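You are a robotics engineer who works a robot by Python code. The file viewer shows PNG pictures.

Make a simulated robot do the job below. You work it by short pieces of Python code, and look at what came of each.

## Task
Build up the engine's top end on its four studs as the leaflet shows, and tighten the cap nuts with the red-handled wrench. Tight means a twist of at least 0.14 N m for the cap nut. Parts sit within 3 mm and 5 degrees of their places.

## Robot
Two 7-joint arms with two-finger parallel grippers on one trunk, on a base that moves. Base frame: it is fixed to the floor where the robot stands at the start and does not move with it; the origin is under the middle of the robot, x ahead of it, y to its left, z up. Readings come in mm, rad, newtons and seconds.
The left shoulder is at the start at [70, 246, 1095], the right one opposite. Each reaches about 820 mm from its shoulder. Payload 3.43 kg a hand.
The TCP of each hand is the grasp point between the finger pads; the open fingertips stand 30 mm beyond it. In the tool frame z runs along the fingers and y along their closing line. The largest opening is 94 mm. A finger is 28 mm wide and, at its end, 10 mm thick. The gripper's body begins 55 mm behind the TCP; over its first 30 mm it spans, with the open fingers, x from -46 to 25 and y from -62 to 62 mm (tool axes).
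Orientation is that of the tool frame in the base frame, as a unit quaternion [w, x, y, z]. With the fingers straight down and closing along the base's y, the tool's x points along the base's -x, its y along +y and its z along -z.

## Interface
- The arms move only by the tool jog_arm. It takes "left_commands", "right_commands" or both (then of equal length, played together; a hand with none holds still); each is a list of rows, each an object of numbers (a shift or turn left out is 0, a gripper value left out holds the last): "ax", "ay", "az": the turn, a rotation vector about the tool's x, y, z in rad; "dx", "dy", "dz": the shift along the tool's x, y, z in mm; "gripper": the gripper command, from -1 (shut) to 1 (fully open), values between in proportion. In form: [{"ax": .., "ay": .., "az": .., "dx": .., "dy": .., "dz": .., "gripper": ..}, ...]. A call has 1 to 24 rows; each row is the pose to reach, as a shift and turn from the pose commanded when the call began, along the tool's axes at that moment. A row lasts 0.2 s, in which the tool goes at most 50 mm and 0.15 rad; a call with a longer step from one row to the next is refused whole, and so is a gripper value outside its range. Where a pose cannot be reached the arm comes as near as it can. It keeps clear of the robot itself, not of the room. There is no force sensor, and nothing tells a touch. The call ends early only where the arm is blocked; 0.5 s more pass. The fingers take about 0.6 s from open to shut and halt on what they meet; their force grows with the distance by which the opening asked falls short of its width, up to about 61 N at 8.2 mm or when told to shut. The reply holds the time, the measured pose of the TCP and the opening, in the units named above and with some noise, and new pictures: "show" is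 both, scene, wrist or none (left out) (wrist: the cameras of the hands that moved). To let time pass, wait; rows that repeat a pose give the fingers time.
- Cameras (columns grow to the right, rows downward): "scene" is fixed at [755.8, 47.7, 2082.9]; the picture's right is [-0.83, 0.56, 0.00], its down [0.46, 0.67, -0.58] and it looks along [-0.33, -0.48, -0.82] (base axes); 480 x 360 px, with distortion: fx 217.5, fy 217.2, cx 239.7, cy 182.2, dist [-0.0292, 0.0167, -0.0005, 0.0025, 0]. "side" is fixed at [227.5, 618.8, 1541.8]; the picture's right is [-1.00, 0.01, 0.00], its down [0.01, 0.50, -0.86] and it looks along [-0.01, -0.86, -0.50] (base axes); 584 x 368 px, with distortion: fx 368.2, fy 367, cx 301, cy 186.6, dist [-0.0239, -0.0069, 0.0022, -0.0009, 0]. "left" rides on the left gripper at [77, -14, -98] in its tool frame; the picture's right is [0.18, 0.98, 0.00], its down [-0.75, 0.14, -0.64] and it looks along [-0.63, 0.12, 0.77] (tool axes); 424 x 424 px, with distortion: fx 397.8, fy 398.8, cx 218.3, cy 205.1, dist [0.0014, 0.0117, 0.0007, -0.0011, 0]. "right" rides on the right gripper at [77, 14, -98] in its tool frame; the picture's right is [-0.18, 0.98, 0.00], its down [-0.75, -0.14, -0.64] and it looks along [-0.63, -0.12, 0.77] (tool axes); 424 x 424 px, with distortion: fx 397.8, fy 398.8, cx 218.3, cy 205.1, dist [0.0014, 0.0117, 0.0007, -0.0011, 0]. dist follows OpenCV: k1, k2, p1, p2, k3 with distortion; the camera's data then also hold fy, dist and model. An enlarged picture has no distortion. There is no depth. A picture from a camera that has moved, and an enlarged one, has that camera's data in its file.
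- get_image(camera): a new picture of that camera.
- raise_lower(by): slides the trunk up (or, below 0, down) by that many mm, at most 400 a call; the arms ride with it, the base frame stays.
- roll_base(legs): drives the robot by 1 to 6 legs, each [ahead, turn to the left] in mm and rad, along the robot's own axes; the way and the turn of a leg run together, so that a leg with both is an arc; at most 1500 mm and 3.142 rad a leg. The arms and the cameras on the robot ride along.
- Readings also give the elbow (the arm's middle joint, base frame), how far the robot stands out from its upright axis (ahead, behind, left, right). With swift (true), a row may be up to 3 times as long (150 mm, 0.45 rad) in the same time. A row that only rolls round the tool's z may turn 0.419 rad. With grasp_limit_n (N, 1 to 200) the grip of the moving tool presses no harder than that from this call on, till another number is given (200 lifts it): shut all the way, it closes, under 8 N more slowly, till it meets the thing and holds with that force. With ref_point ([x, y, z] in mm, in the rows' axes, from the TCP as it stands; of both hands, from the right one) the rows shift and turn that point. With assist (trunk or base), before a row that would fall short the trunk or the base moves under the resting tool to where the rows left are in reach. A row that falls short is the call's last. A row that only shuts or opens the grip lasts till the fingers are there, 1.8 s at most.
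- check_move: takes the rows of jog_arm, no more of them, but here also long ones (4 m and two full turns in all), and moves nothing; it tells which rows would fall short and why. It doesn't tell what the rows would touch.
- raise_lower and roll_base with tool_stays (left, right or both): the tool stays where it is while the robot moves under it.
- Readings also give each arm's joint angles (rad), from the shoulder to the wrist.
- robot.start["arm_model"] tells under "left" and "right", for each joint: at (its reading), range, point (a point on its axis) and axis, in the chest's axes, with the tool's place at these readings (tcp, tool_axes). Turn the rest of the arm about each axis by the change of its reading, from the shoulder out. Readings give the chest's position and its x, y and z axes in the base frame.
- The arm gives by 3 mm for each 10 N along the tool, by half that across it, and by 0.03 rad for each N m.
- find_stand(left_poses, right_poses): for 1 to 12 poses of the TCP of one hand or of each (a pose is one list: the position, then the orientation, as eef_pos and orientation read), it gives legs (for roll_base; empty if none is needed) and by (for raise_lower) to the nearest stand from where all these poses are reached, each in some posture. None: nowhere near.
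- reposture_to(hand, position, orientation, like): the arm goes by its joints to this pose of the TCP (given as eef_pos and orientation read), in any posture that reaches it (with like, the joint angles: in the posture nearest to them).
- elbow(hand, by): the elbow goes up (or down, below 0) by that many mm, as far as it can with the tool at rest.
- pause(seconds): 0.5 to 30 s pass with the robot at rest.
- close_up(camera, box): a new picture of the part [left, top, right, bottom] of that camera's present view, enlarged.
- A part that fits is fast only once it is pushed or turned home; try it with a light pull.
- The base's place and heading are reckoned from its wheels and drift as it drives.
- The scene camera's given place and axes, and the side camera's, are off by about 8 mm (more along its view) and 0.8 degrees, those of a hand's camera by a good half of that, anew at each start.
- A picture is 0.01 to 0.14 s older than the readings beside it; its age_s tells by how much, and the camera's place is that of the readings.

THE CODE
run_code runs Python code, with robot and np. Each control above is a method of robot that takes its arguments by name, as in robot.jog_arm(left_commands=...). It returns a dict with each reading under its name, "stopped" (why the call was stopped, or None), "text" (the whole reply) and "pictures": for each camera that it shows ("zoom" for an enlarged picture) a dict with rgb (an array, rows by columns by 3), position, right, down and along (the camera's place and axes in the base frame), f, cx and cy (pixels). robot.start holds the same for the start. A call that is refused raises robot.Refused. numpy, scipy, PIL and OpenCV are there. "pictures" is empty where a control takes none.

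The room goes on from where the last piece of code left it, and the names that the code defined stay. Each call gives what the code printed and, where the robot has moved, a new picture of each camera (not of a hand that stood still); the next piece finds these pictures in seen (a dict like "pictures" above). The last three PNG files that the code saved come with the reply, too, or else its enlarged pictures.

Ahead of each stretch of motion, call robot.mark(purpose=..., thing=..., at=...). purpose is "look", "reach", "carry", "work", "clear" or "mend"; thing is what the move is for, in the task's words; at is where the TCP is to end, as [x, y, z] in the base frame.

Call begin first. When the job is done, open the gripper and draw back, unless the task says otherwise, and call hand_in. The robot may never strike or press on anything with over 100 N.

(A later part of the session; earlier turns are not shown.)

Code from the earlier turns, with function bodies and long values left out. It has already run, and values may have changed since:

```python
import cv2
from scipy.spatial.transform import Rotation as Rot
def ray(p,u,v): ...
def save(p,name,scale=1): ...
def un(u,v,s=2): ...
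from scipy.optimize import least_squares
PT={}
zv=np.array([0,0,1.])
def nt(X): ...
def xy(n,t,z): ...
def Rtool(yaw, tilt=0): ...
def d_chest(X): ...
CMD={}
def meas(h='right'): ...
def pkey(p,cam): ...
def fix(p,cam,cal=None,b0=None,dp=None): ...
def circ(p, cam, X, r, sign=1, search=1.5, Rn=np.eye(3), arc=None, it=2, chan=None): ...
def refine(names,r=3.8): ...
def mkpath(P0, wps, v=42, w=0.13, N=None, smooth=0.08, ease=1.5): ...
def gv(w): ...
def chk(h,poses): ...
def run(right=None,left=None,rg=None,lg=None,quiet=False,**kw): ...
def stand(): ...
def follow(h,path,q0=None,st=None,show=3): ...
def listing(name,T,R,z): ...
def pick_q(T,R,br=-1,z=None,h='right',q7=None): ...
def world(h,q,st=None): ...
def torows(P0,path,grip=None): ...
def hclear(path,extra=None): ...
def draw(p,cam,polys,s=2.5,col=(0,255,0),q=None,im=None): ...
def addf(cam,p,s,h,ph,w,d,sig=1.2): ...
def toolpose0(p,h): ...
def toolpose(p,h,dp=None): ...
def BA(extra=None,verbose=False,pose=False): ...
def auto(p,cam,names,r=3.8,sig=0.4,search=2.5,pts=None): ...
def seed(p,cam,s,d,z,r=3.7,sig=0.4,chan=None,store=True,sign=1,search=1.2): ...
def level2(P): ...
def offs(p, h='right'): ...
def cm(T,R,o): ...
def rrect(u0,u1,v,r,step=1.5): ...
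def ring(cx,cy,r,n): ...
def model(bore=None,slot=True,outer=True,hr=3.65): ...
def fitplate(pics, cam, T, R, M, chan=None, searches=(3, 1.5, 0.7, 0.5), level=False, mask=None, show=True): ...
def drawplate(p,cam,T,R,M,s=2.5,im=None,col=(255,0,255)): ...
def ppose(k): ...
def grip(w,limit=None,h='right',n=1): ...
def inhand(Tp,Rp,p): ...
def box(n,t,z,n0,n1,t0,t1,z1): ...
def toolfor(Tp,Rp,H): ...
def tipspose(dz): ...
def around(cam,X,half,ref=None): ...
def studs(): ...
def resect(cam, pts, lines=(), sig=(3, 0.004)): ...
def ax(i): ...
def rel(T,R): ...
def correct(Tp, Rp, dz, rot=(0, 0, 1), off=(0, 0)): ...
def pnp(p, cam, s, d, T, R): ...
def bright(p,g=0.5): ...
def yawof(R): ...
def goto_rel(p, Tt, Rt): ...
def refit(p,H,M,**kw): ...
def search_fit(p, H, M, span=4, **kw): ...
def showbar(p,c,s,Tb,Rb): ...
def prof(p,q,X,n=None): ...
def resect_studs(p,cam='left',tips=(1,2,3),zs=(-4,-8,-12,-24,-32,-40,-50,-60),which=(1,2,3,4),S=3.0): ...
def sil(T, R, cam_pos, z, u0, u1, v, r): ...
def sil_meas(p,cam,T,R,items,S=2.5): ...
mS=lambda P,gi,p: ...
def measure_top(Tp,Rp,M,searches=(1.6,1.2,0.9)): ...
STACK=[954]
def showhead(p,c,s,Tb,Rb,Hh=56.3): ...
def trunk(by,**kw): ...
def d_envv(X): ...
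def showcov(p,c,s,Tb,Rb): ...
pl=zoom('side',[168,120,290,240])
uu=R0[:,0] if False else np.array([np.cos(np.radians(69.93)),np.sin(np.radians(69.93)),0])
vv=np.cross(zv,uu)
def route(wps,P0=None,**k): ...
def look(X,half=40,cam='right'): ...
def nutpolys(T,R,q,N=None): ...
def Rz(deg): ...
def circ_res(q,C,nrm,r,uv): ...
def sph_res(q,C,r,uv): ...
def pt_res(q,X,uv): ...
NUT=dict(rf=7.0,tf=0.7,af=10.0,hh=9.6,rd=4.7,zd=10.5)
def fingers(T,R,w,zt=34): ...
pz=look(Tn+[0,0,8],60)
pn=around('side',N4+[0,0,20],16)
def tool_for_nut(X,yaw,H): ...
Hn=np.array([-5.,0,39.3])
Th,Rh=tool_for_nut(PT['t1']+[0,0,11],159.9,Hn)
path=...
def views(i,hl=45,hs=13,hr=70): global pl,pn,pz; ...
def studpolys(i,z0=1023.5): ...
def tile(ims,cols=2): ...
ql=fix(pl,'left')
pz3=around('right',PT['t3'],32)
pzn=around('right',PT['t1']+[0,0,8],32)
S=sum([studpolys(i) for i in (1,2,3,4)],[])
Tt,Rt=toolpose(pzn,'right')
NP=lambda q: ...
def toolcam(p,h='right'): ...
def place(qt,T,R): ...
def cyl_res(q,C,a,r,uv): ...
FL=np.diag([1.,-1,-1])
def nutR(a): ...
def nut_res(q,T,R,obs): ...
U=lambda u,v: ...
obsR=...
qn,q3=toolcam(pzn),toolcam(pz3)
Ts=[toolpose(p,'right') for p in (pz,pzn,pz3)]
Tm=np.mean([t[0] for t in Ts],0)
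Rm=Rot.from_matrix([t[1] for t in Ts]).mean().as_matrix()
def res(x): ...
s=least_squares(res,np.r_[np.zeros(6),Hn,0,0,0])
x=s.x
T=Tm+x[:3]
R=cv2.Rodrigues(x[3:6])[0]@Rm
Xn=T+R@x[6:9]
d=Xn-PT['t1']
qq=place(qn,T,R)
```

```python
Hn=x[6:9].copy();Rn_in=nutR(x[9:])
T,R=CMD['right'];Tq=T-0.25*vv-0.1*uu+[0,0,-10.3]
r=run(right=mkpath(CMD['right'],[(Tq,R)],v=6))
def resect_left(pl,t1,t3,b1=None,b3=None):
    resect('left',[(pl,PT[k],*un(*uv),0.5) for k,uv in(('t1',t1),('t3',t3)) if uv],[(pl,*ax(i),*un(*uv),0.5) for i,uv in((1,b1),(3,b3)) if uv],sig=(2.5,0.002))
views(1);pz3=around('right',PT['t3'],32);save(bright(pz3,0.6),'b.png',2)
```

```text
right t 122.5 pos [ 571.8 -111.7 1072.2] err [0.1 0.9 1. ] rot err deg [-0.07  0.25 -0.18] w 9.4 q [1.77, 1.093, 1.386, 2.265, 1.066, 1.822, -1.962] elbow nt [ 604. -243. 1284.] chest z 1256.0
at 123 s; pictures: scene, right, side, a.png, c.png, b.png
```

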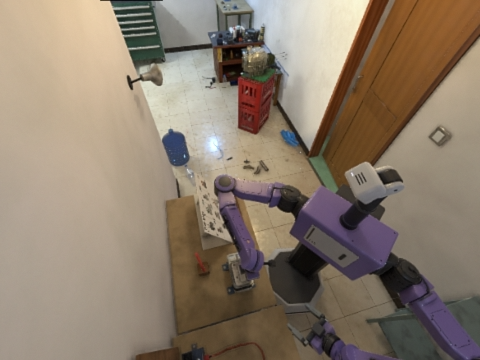

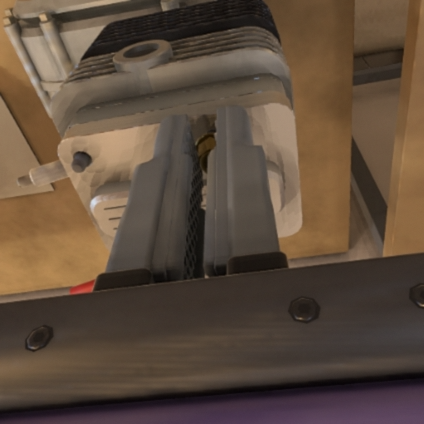

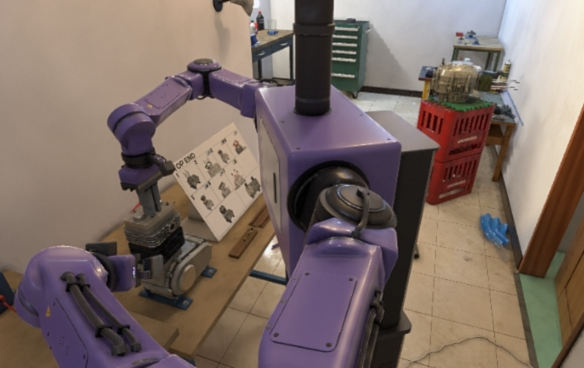

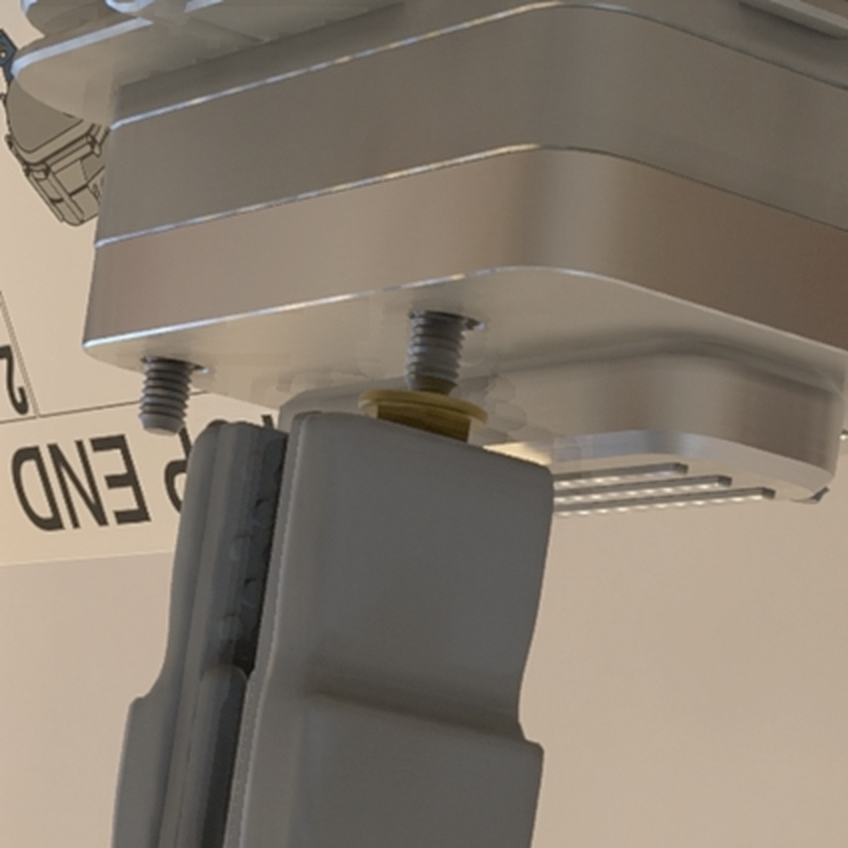

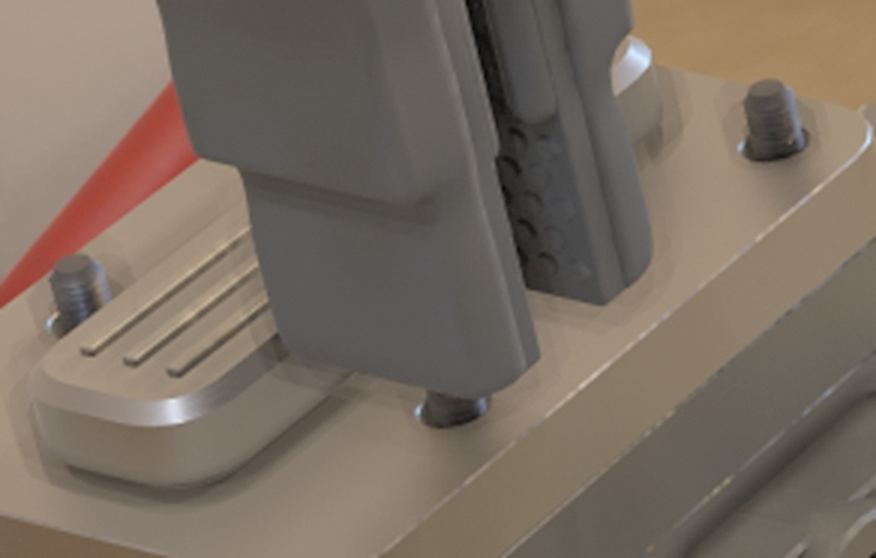

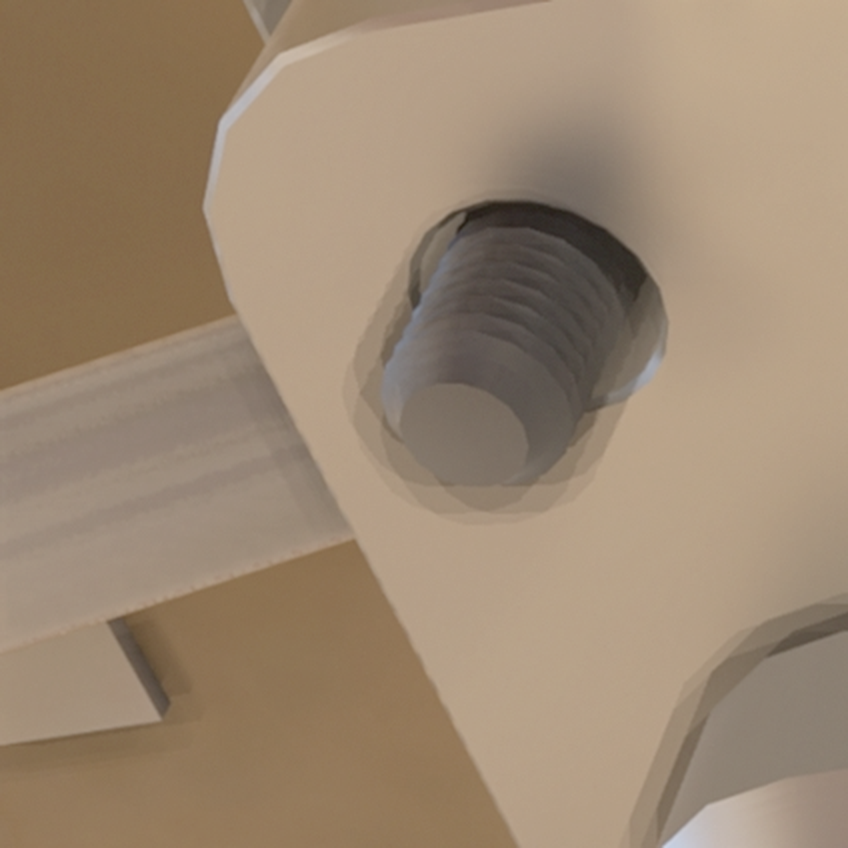

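```python
def solve_hover(i,rpts,fm,ql,Hn,p0):
    # rpts: list of (pic,X,(u,v)); fm: flange mid point in the left picture
    Tm,Rm=toolpose(p0,'right')
    def res(x):
        T=Tm+x[:3];R=cv2.Rodrigues(x[3:6])[0]@Rm;r=[]
        for p,X,uv in rpts: r+=list(np.array(pt_res(place(toolcam(p),T,R),X,uv))/0.15)
        if fm is not None: r+=list(np.array(pt_res(ql,T+R@Hn+[0,0,NUT['tf']/2],fm))/0.15)
        return np.r_[r,x[:3]/1.5,x[3:6]/0.002]
    s=least_squares(res,np.zeros(6));x=s.x;T=Tm+x[:3];R=cv2.Rodrigues(x[3:6])[0]@Rm;d=T+R@Hn-PT['t%d'%i]
    print('dp',x[:3].round(2),np.degrees(x[3:]).round(2),'res',s.fun[:-6].round(1),'nut-stud u v z',(d@uu).round(2),(d@vv).round(2),d[2].round(2));return d,T,R
resect_left(pl,(427,394.5),(161,431),(437,325),(169,368));ql=fix(pl,'left')
d,T,R=solve_hover(1,[(pz3,PT['t3'],un(464,434))],un(423,407),ql,Hn,pz3)
```

```text
resect left [-0.84  5.17 -1.94] [ 0.02 -0.   -0.07] res [ 0.  -0.1 -1.2 -0.  -0.6 -0.2]
dp [-0.9  -1.24 -0.81] [-0.02  0.01  0.06] res [ 0.1  0.6 -0.4  0.3  0.2 -0.7] nut-stud u v z -0.11 0.06 1.07
at 123 s; pictures: none, as the robot has not moved
```

```python
T,R=CMD['right']
r=run(right=mkpath(CMD['right'],[(T+[0,0,-5.0],R)],v=2.5))
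views(1);pzn=around('right',PT['t1']+[0,0,3],32);save(bright(pzn,0.6),'b.png',2)
```

```text
right t 123.7 pos [ 572.3 -112.1 1066.8] err [0.6 0.5 0.6] rot err deg [-0.07  0.25 -0.18] w 9.4 q [1.761, 1.091, 1.379, 2.264, 1.059, 1.81, -1.955] elbow nt [ 607. -242. 1279.] chest z 1256.1
at 124 s; pictures: scene, right, side, a.png, c.png, b.png
```

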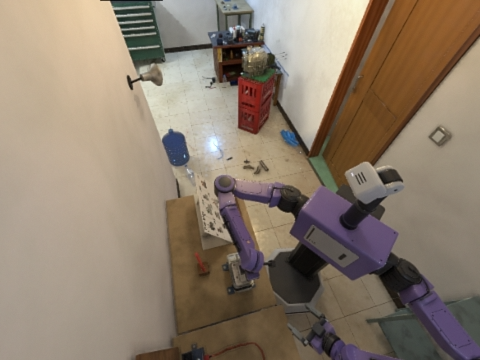

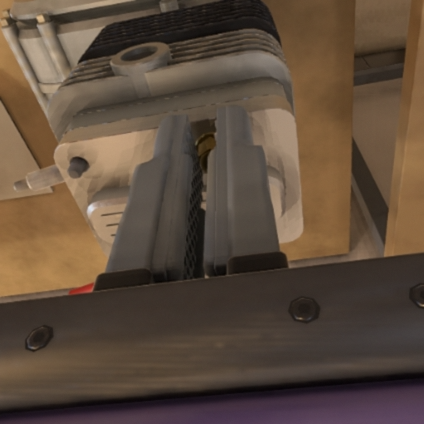

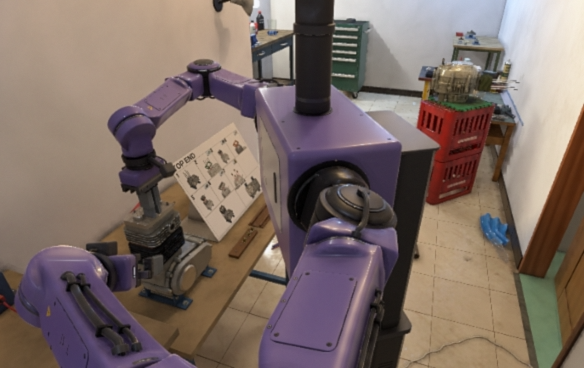

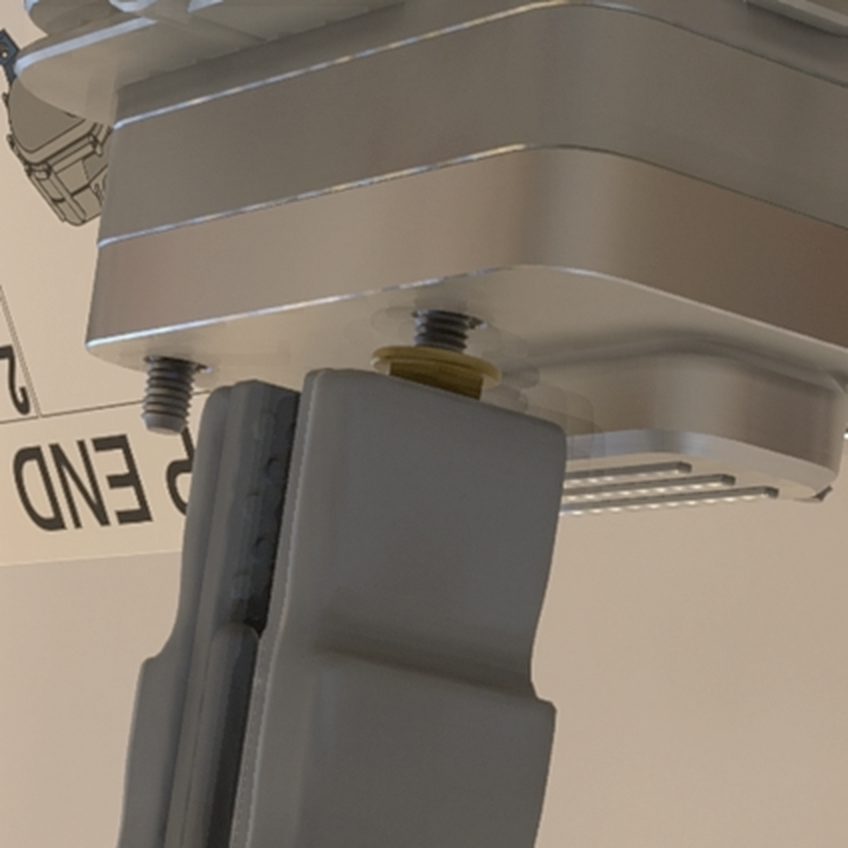

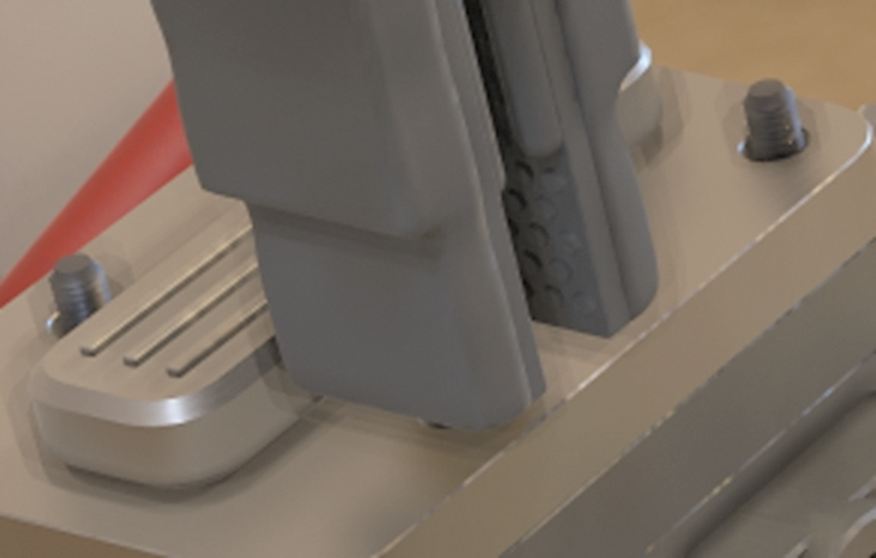

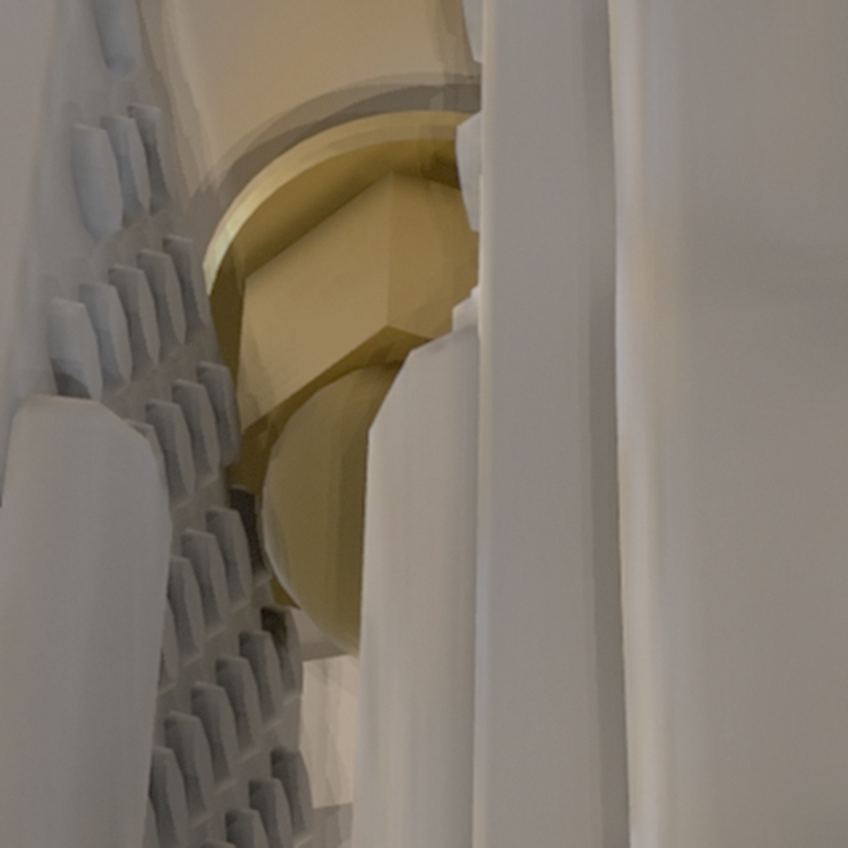

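```python
T,R=CMD['right']
r=run(right=mkpath(CMD['right'],[(T+[0,0,-3.5],R)],v=2.5))
views(1,hl=30);pzn=around('right',PT['t1']+[0,0,0],32);save(bright(pzn,0.6),'b.png',2)
```

```text
right t 124.5 pos [ 571.8 -112.7 1066.5] err [ 0.1 -0.1  3.8] rot err deg [ 0.    0.   -0.29] w 9.8 q [1.759, 1.087, 1.375, 2.262, 1.056, 1.808, -1.951] elbow nt [ 609. -245. 1279.] chest z 1255.0
at 125 s; pictures: scene, side, a.png, c.png, b.png
```

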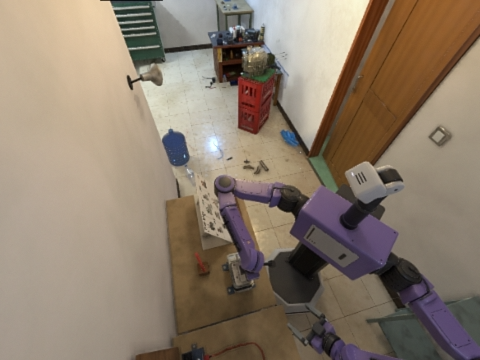

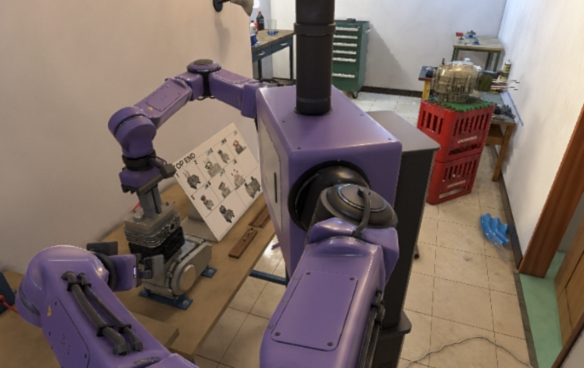

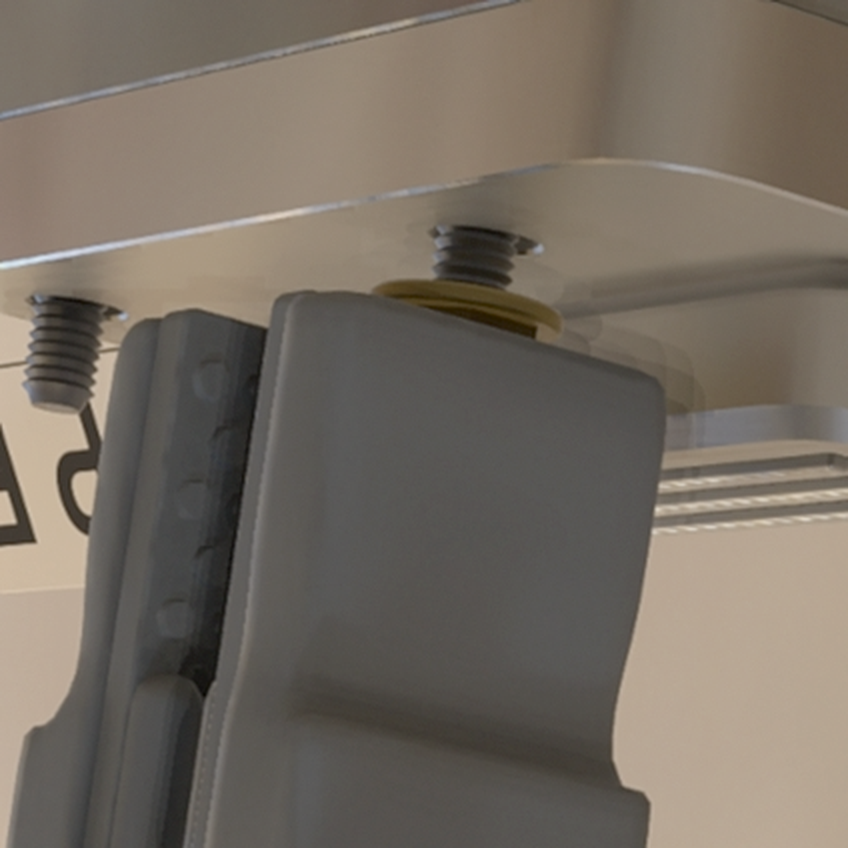

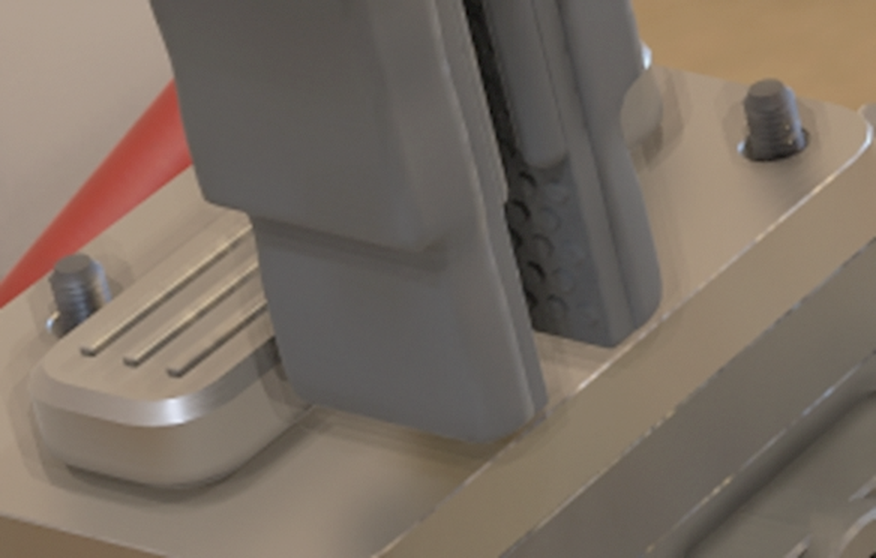

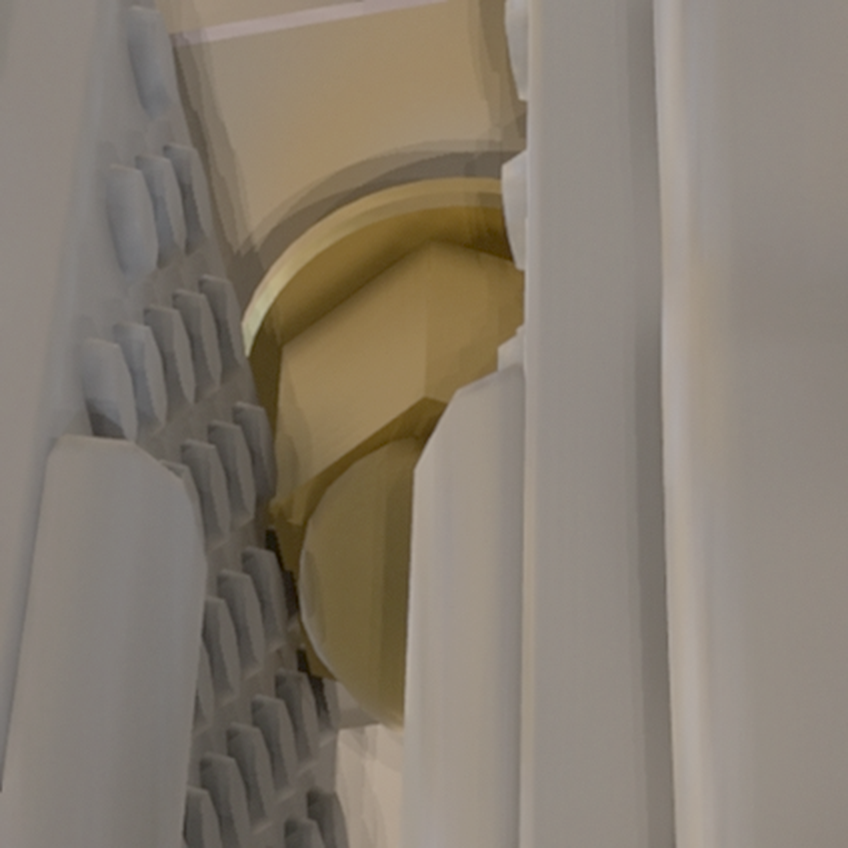

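```python
T,R=CMD['right']
robot.mark(purpose='clear',thing='first cap nut',at=[float(x) for x in T+[0,0,40]])
r=run(right=[(T+[0,0,2.5],R)]*2,rg=[gv(25)]*2)
views(1,hl=30);pzn=around('right',PT['t1']+[0,0,0],40);save(bright(pzn,0.6),'b.png',2)
```

```text
right t 125.3 pos [ 571.8 -112.  1064.8] err [ 0.1  0.6 -0.4] rot err deg [-0.11  0.02  0.18] w 24.5 q [1.761, 1.089, 1.374, 2.267, 1.054, 1.806, -1.957] elbow nt [ 609. -245. 1279.] chest z 1256.3
at 125 s; pictures: scene, right, side, a.png, c.png, b.png
```

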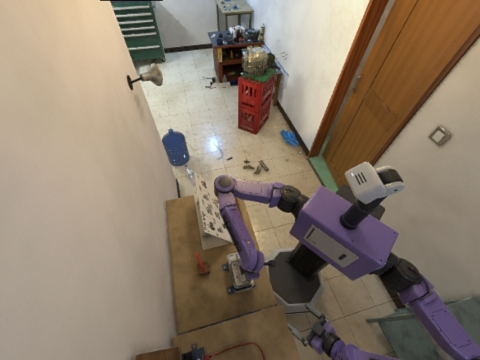

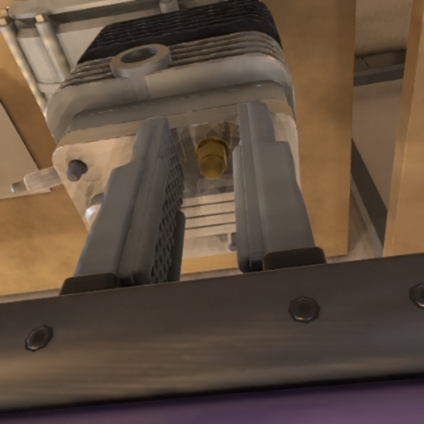

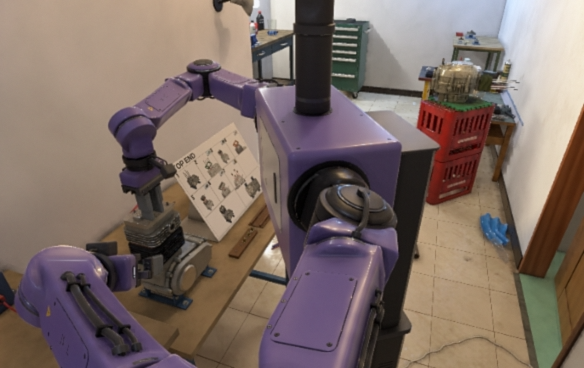

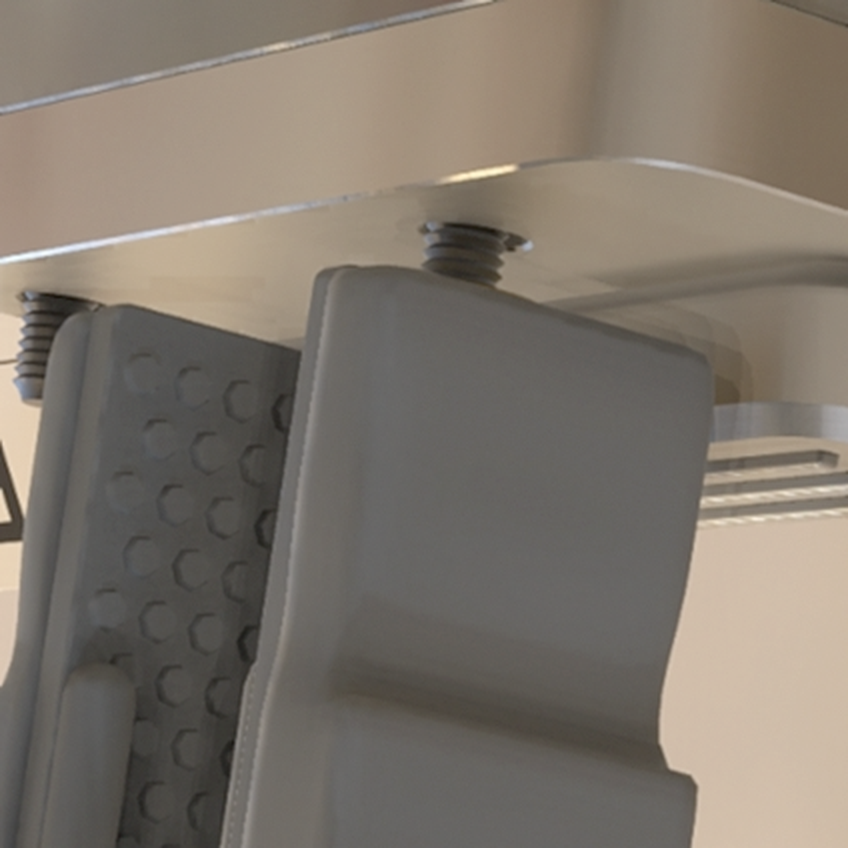

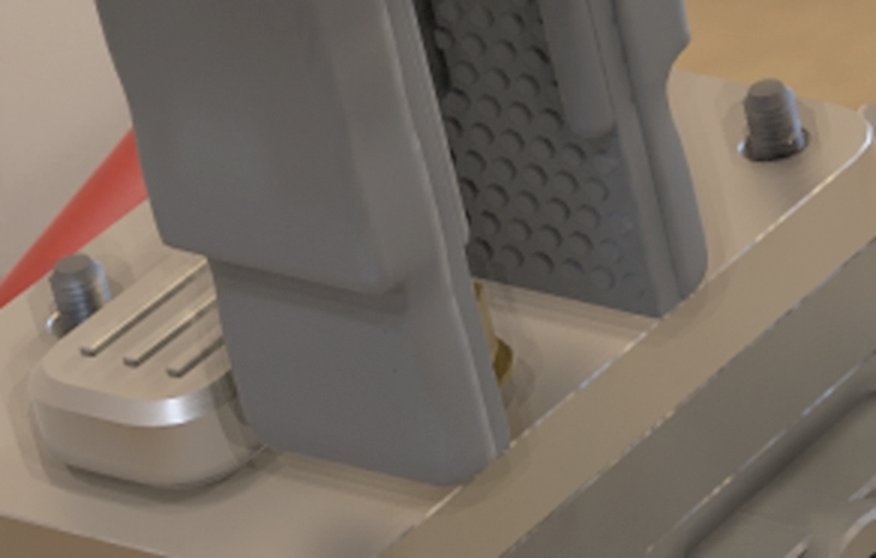

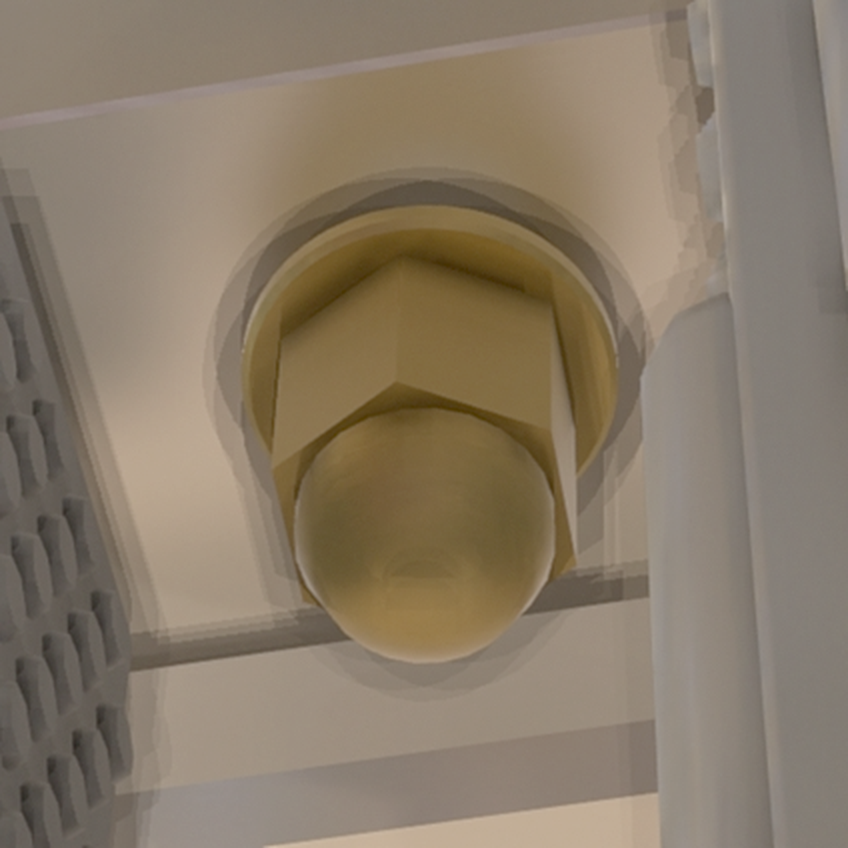

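```python
STACK[0]=1043
def to_nut(Xn,yaw,off,show=True):
    Rg=Rtool(yaw);Tg=np.r_[Xn[:2],748+4.8+34]-off*Rg[:,0];Tpre=Tg+[0,0,22];T,R=CMD['right']
    tn=nt(Tpre)[1];Rm=lambda f:Rtool(160+(yaw-160)*f)
    path=mkpath(CMD['right'],[(T+[0,0,42],R),(xy(605,5,1120),Rm(0.1)),(xy(632,-110,1085),Rm(0.3)),(xy(618,min(-165,tn+15),975),Rm(0.6)),(xy(548,min(-172,tn),880),Rm(0.9)),(Tpre,Rg)])
    print(len(path),hclear(path));follow('right',path,show=4);print(chk('right',path))
    for a in path[:4]: print((a[0]-T).round(1))
    return path,Tg
N3=np.r_[PT['n3'][:2],748]+[1.0,0.6,0]
path,Tg=to_nut(N3,153,-5)
```

```text
16 [ 4. 29. 40. 42. 35. 23. 14. 40. 63. 71. 50. 45. 49. 52. 22. 11.]
0 [ 1.79  1.11  1.38  2.28  1.07  1.83 -1.97] m 0.24 c 165 dq 0.03 elbow [ 604. -247. 1285.]
4 [ 2.02  1.59  1.27  2.37  0.97  2.07 -2.44] m 0.14 c 160 dq 0.16 elbow [ 521. -354. 1258.]
8 [ 1.88  2.07  1.15  2.39  0.74  1.93 -2.77] m 0.13 c 163 dq 0.10 elbow [ 401. -407. 1209.]
12 [ 1.8   2.32  0.73  2.39  0.52  1.49 -2.65] m 0.12 c 125 dq 0.12 elbow [ 321. -410. 1194.]
15 [ 1.82  2.35  0.42  2.3   0.35  1.25 -2.48] m 0.21 c 119 dq 0.05 elbow [ 307. -405. 1181.]
every row is in reach
[-0.  -2.3 11.8]
[ -0.3 -16.9  36.8]
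[ -0.9 -50.3  48.2]
[ -2.6 -90.   49.7]
at 125 s; pictures: scene, side
```

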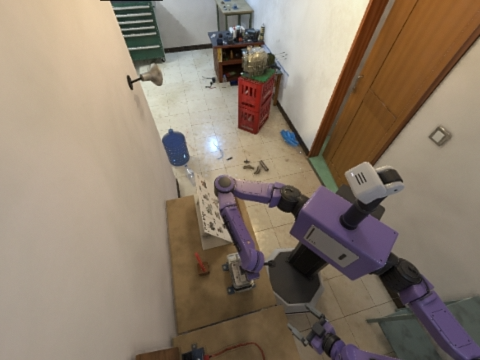

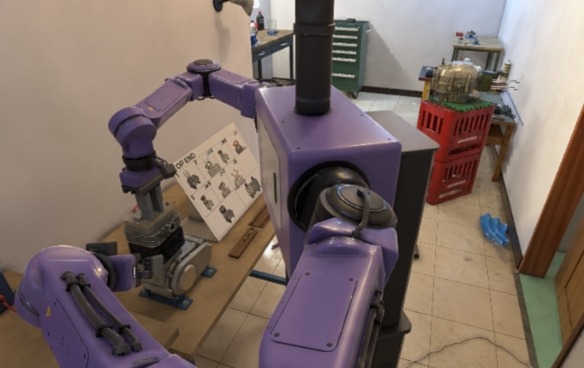

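```python
T,R=CMD['right'];path[0]=(np.r_[T[:2],path[0][0][2]],R);path[1]=(path[1][0]*[0.6,0.6,1]+np.r_[T[:2],0]*0.4,path[1][1])
robot.mark(purpose='reach',thing='second cap nut',at=[float(x) for x in Tg])
r=run(right=path,rg=[gv(25)]*len(path))
pz=look(N3+[0,0,8],45);save(bright(pz,0.7),'a.png',2)
pl=around('left',PT['t1']+[0,0,4],35);save(bright(pl,0.7),'b.png',2)
```

```text
right t 128.9 pos [ 400.4 -355.6  809.6] err [-0.9  2.   0.8] rot err deg [-0.2   0.16  0.29] w 24.5 q [1.778, 2.285, 0.436, 2.313, 0.37, 1.213, -2.407] elbow nt [ 324. -410. 1189.] chest z 1254.1
at 129 s; pictures: scene, right, side, a.png, b.png
```

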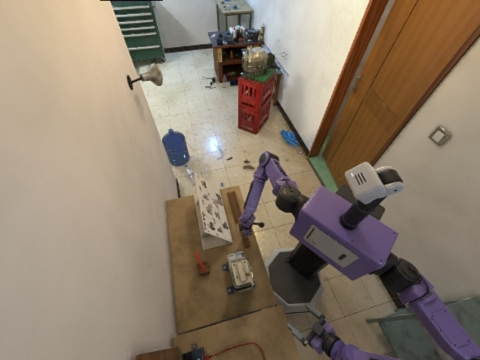

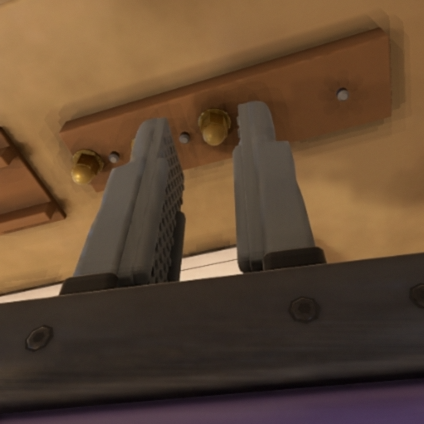

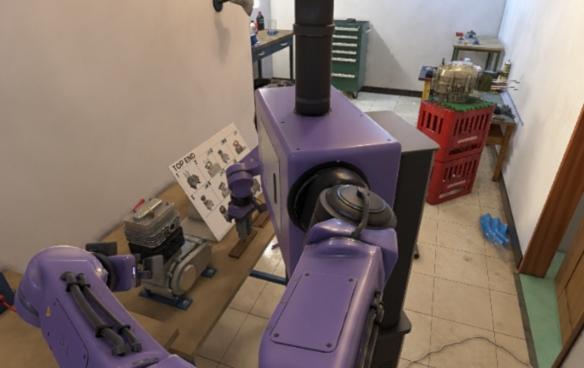

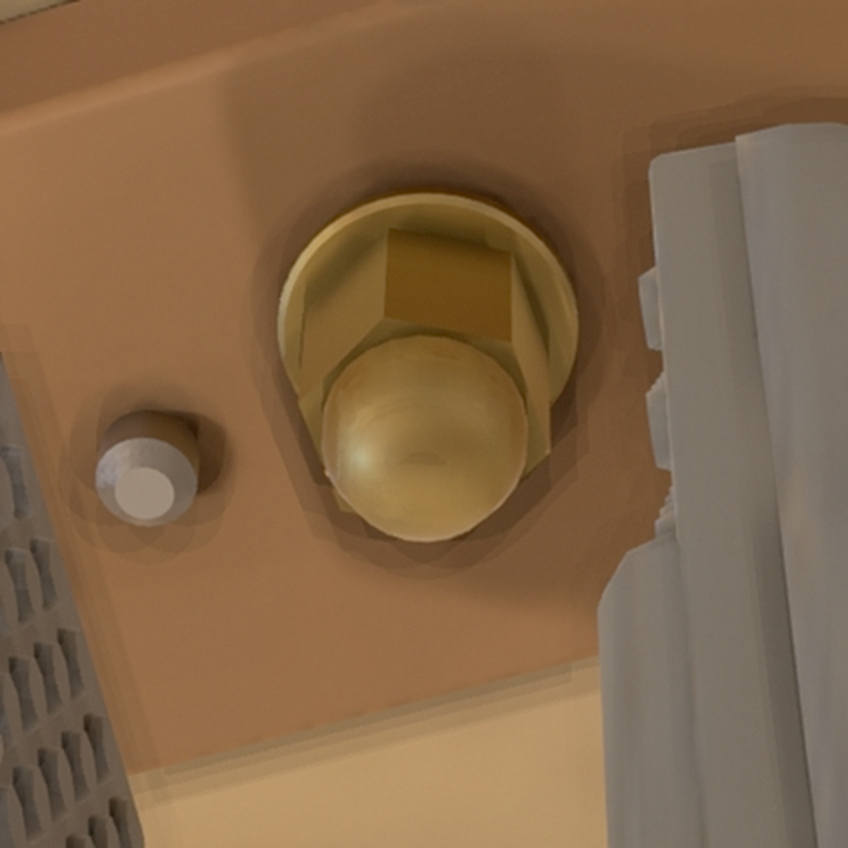

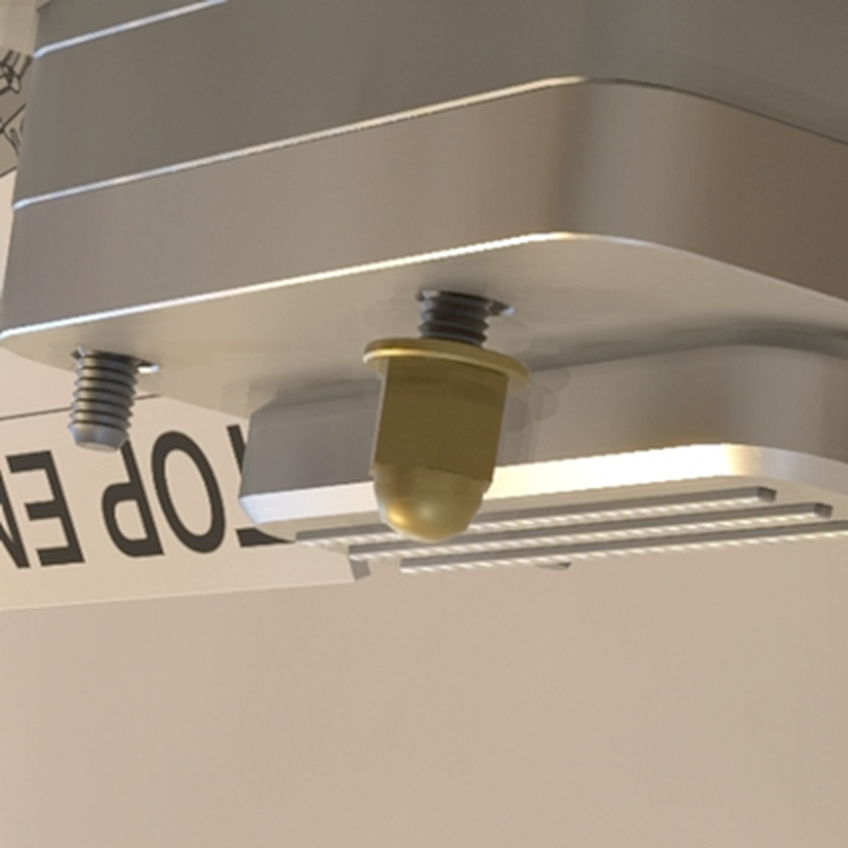

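```python
NUT=dict(rf=7.0,tf=0.9,af=10.0,hh=9.6,rd=4.7,zd=10.6)
def fit_rack(p,X0,obs,yaw0=155):
    q=fix(p,'right')
    def res(x): return np.r_[np.array(nut_res(q,x[:3],Rz(x[3]),obs))/0.15,(x[2]-748)/0.7]
    s=least_squares(res,np.r_[X0,yaw0]);print(s.x.round(2),np.abs(s.fun).max().round(1))
    save(draw(bright(p,0.7),'right',nutpolys(s.x[:3],Rz(s.x[3]),q),2),'a.png');return s.x[:3],s.x[3]
obs=[(('c',0,1),un(385,318)),(('c',0,0),un(388,230)),(('c',-1,1),un(512,340)),(('c',-1,0),un(511,254)),(('c',1,1),un(298,402)),(('c',-2,1),un(550,452))]+[('fb',un(*x)) for x in[(428,189),(278,320),(579,320)]]+[('d',un(*x)) for x in[(322,440),(528,440),(425,542)]]
Tn,yw=fit_rack(pz,N3,obs);print(toolpose(pz,'right')[0])
```

```text
[ 405.27 -359.44  747.93  160.56] 0.7
[ 400.201 -357.221  809.339]
at 129 s; pictures: a.png
```

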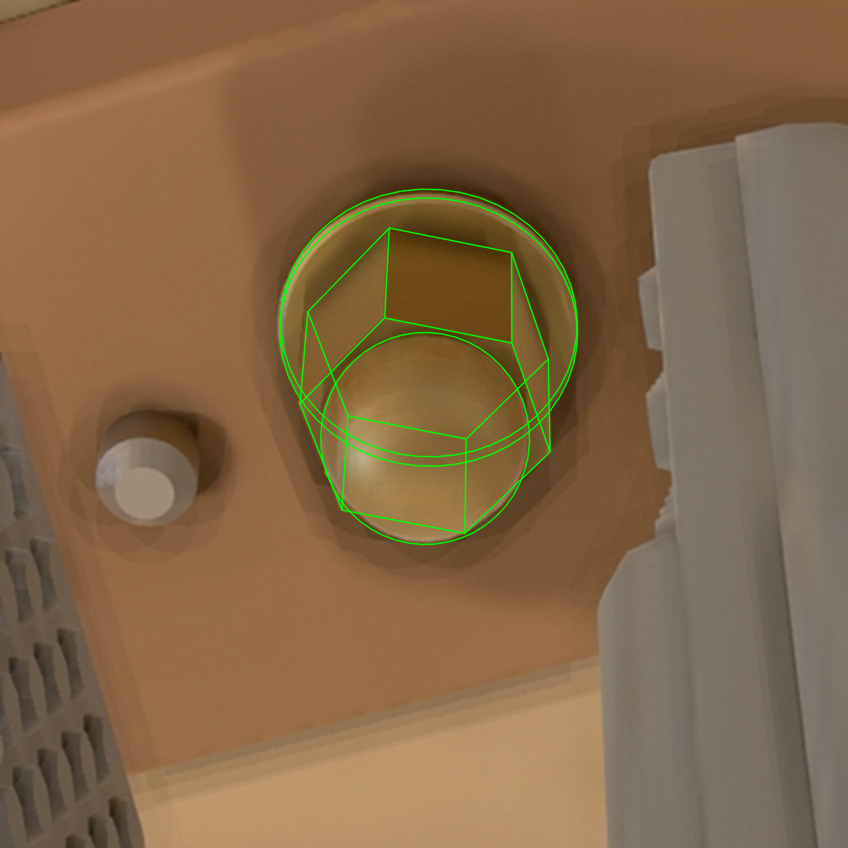

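```python
def pick_nut(p,Tn,yw,off,dz=5.6):
    Rg=Rtool(yw);Tg=Tn+[0,0,dz+34]-off*Rg[:,0];Tc,Rc=goto_rel(p,Tg,Rg);print(Tc-CMD['right'][0])
    path=mkpath(CMD['right'],[(Tc,Rc)],v=10,w=0.06)
    r=run(right=path,rg=[gv(20)]*len(path))
    pz=look(Tn+[0,0,8],45);T,R=toolpose(pz,'right');print('nut in tool',(R.T@(Tn-T)).round(1))
    save(draw(bright(pz,0.7),'right',nutpolys(Tn,Rz(yw),fix(pz,'right')),2),'a.png');return R.T@(Tn-T)
h=pick_nut(pz,Tn,yw,-5)
if abs(h[1])<2.5 and 38<h[2]<41: r=grip(None,20)
pz=look(Tn+[0,0,8],45);save(bright(pz,0.6),'b.png',2)
```

```text
[  0.357  -0.551 -21.807]
right t 130.8 pos [ 403.9 -357.6  788.6] err [2.3 0.5 1.6] rot err deg [ 0.09  0.22 -0.17] w 21.7 q [1.847, 2.232, 0.335, 2.232, 0.37, 1.145, -2.473] elbow nt [ 341. -408. 1181.] chest z 1255.4
nut in tool [-3.  -1.5 39.1]
right t 132.0 pos [ 404.2 -357.7  788.3] err [2.6 0.4 1.3] rot err deg [ 0.11  0.33 -0.17] w 9.0 q [1.848, 2.231, 0.335, 2.229, 0.372, 1.145, -2.473] elbow nt [ 341. -408. 1181.] chest z 1255.4
at 132 s; pictures: scene, right, side, a.png, b.png
```

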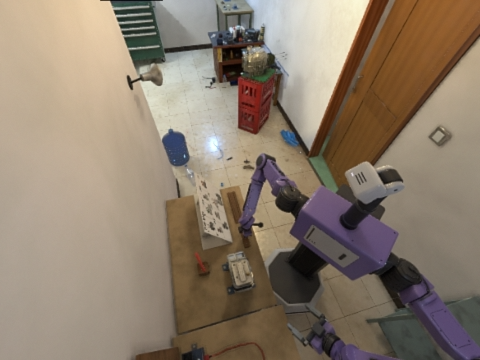

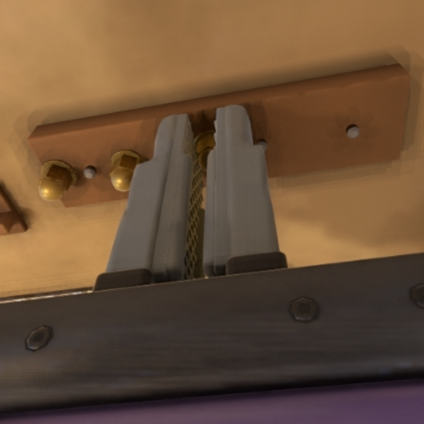

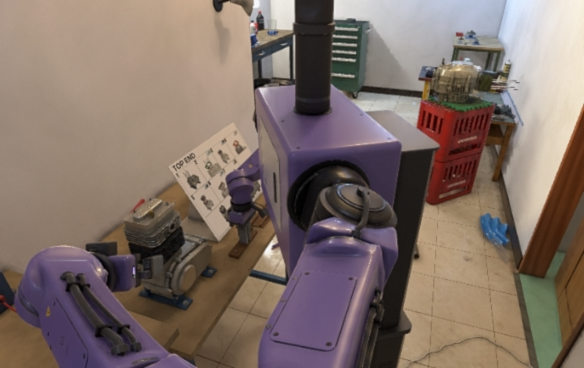

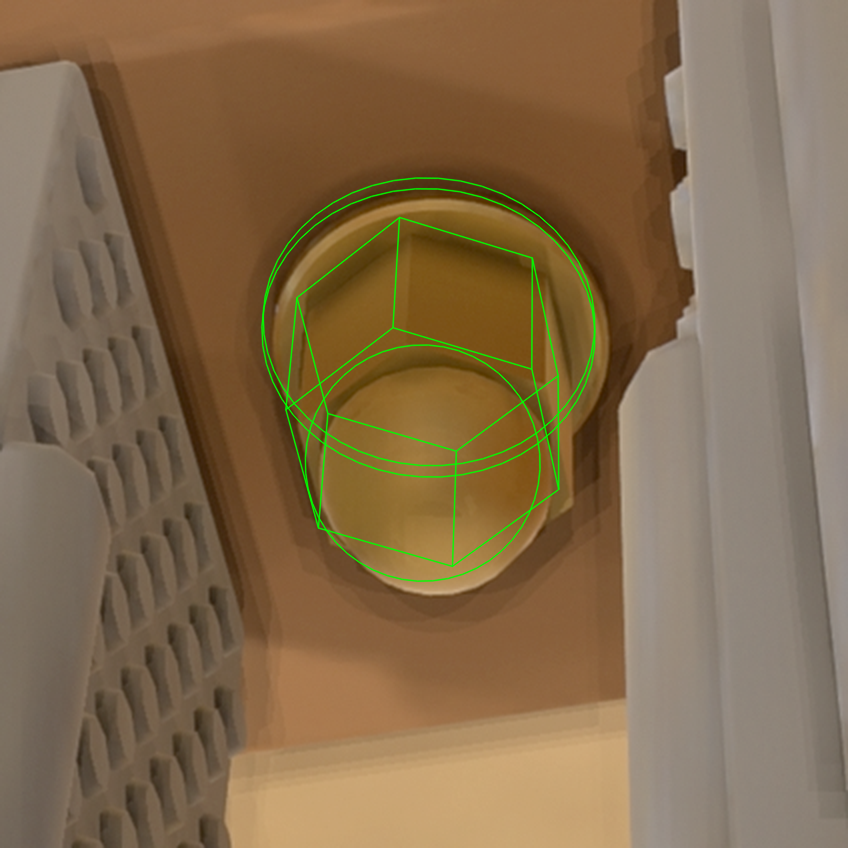

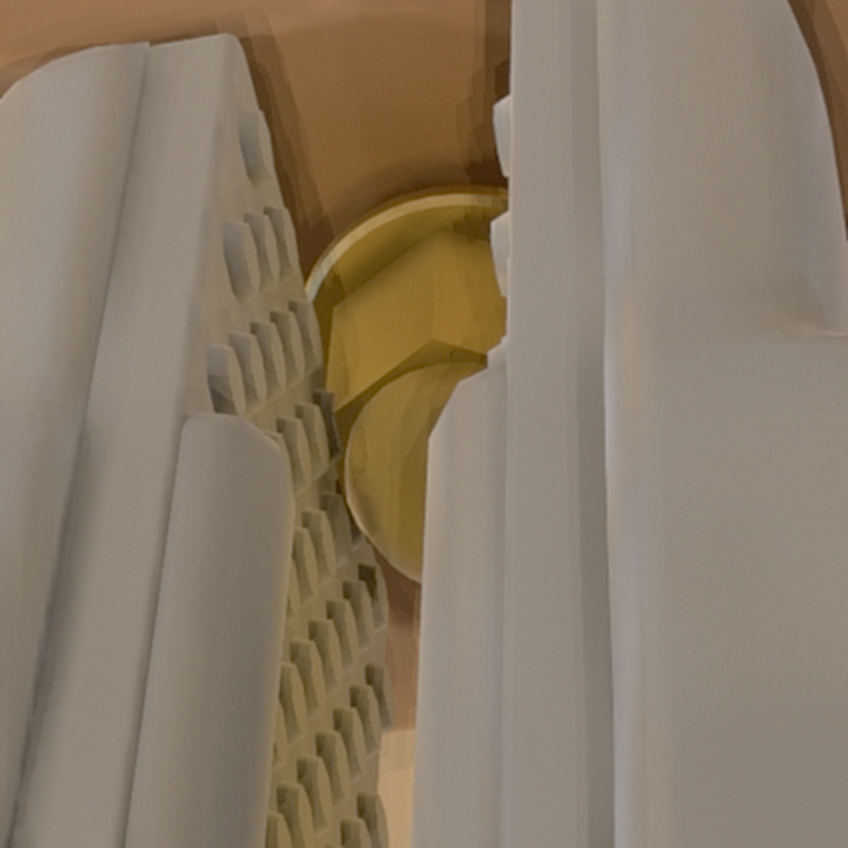

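```python
def fit_inhand(p,obs,H0):
    qn=toolcam(p)
    def res(x): return np.r_[np.array(nut_res(qn,x[:3],nutR(x[3:]),obs))/0.15,(x[1]-0.14)/0.3,(x[2]-H0[2])/0.7,x[3]/0.01,x[4]/0.1,x[5]/0.02]
    s=least_squares(res,np.r_[H0,0,0,0]);print('H',s.x[:3].round(2),np.degrees(s.x[3:]).round(1),np.abs(s.fun).max().round(1));return s.x[:3]
obs=[(('c',0,1),un(436,340)),(('c',0,0),un(440,231)),(('c',1,0),un(335,306)),(('c',1,1),un(333,412))]+[('fb',un(*x)) for x in[(470,186),(380,205),(310,275)]]+[('d',un(*x)) for x in[(345,470),(365,535),(420,582)]]
Hn=fit_inhand(pz,obs,np.array([-3.5,0,39.5]))
def to_stud(i,Hn,yaw=159.9,dz=9):
    Th,Rh=tool_for_nut(PT['t%d'%i]+[0,0,dz],yaw,Hn);T,R=CMD['right'];y0=yawof(R);tn=nt(T)[1];Rm=lambda f:Rtool(y0+(yaw-y0)*f)
    nh,th=nt(Th)[:2]
    path=mkpath(CMD['right'],[(T+[0,0,38],R),(xy(550,min(-172,tn),885),Rm(0.1)),(xy(618,min(-165,tn+15),975),Rm(0.3)),(xy(632,-115,1088),Rm(0.6)),(xy((nh+632)/2,(th-115)/2+15,1122),Rm(0.9)),(Th+[0,0,26],Rh),(Th,Rh)])
    path[0]=(np.r_[T[:2],path[0][0][2]],R)
    print(len(path),hclear(path));follow('right',path,show=4);print(chk('right',path));return path,Th
path,Th=to_stud(3,Hn)
```

```text
H [-3.88 -0.08 39.41] [0.2 0.3 0.5] 1.5
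15 [ 2. 36. 52. 49. 46. 59. 73. 57. 34. 19. 34. 42. 36. 16.  7.]
0 [ 1.79  2.24  0.4   2.28  0.38  1.16 -2.48] m 0.23 c 114 dq 0.06 elbow [ 335. -412. 1191.]
4 [ 1.72  2.2   0.97  2.4   0.68  1.57 -2.75] m 0.12 c 135 dq 0.12 elbow [ 355. -417. 1216.]
8 [ 1.83  1.93  1.35  2.39  0.85  2.03 -2.77] m 0.12 c 192 dq 0.10 elbow [ 438. -402. 1230.]
12 [ 2.01  1.42  1.28  2.4   1.07  1.98 -2.24] m 0.12 c 140 dq 0.17 elbow [ 553. -326. 1278.]
14 [ 1.92  1.32  1.26  2.4   1.06  1.85 -2.08] m 0.12 c 137 dq 0.03 elbow [ 572. -304. 1281.]
every row is in reach
at 132 s; pictures: scene, side
```

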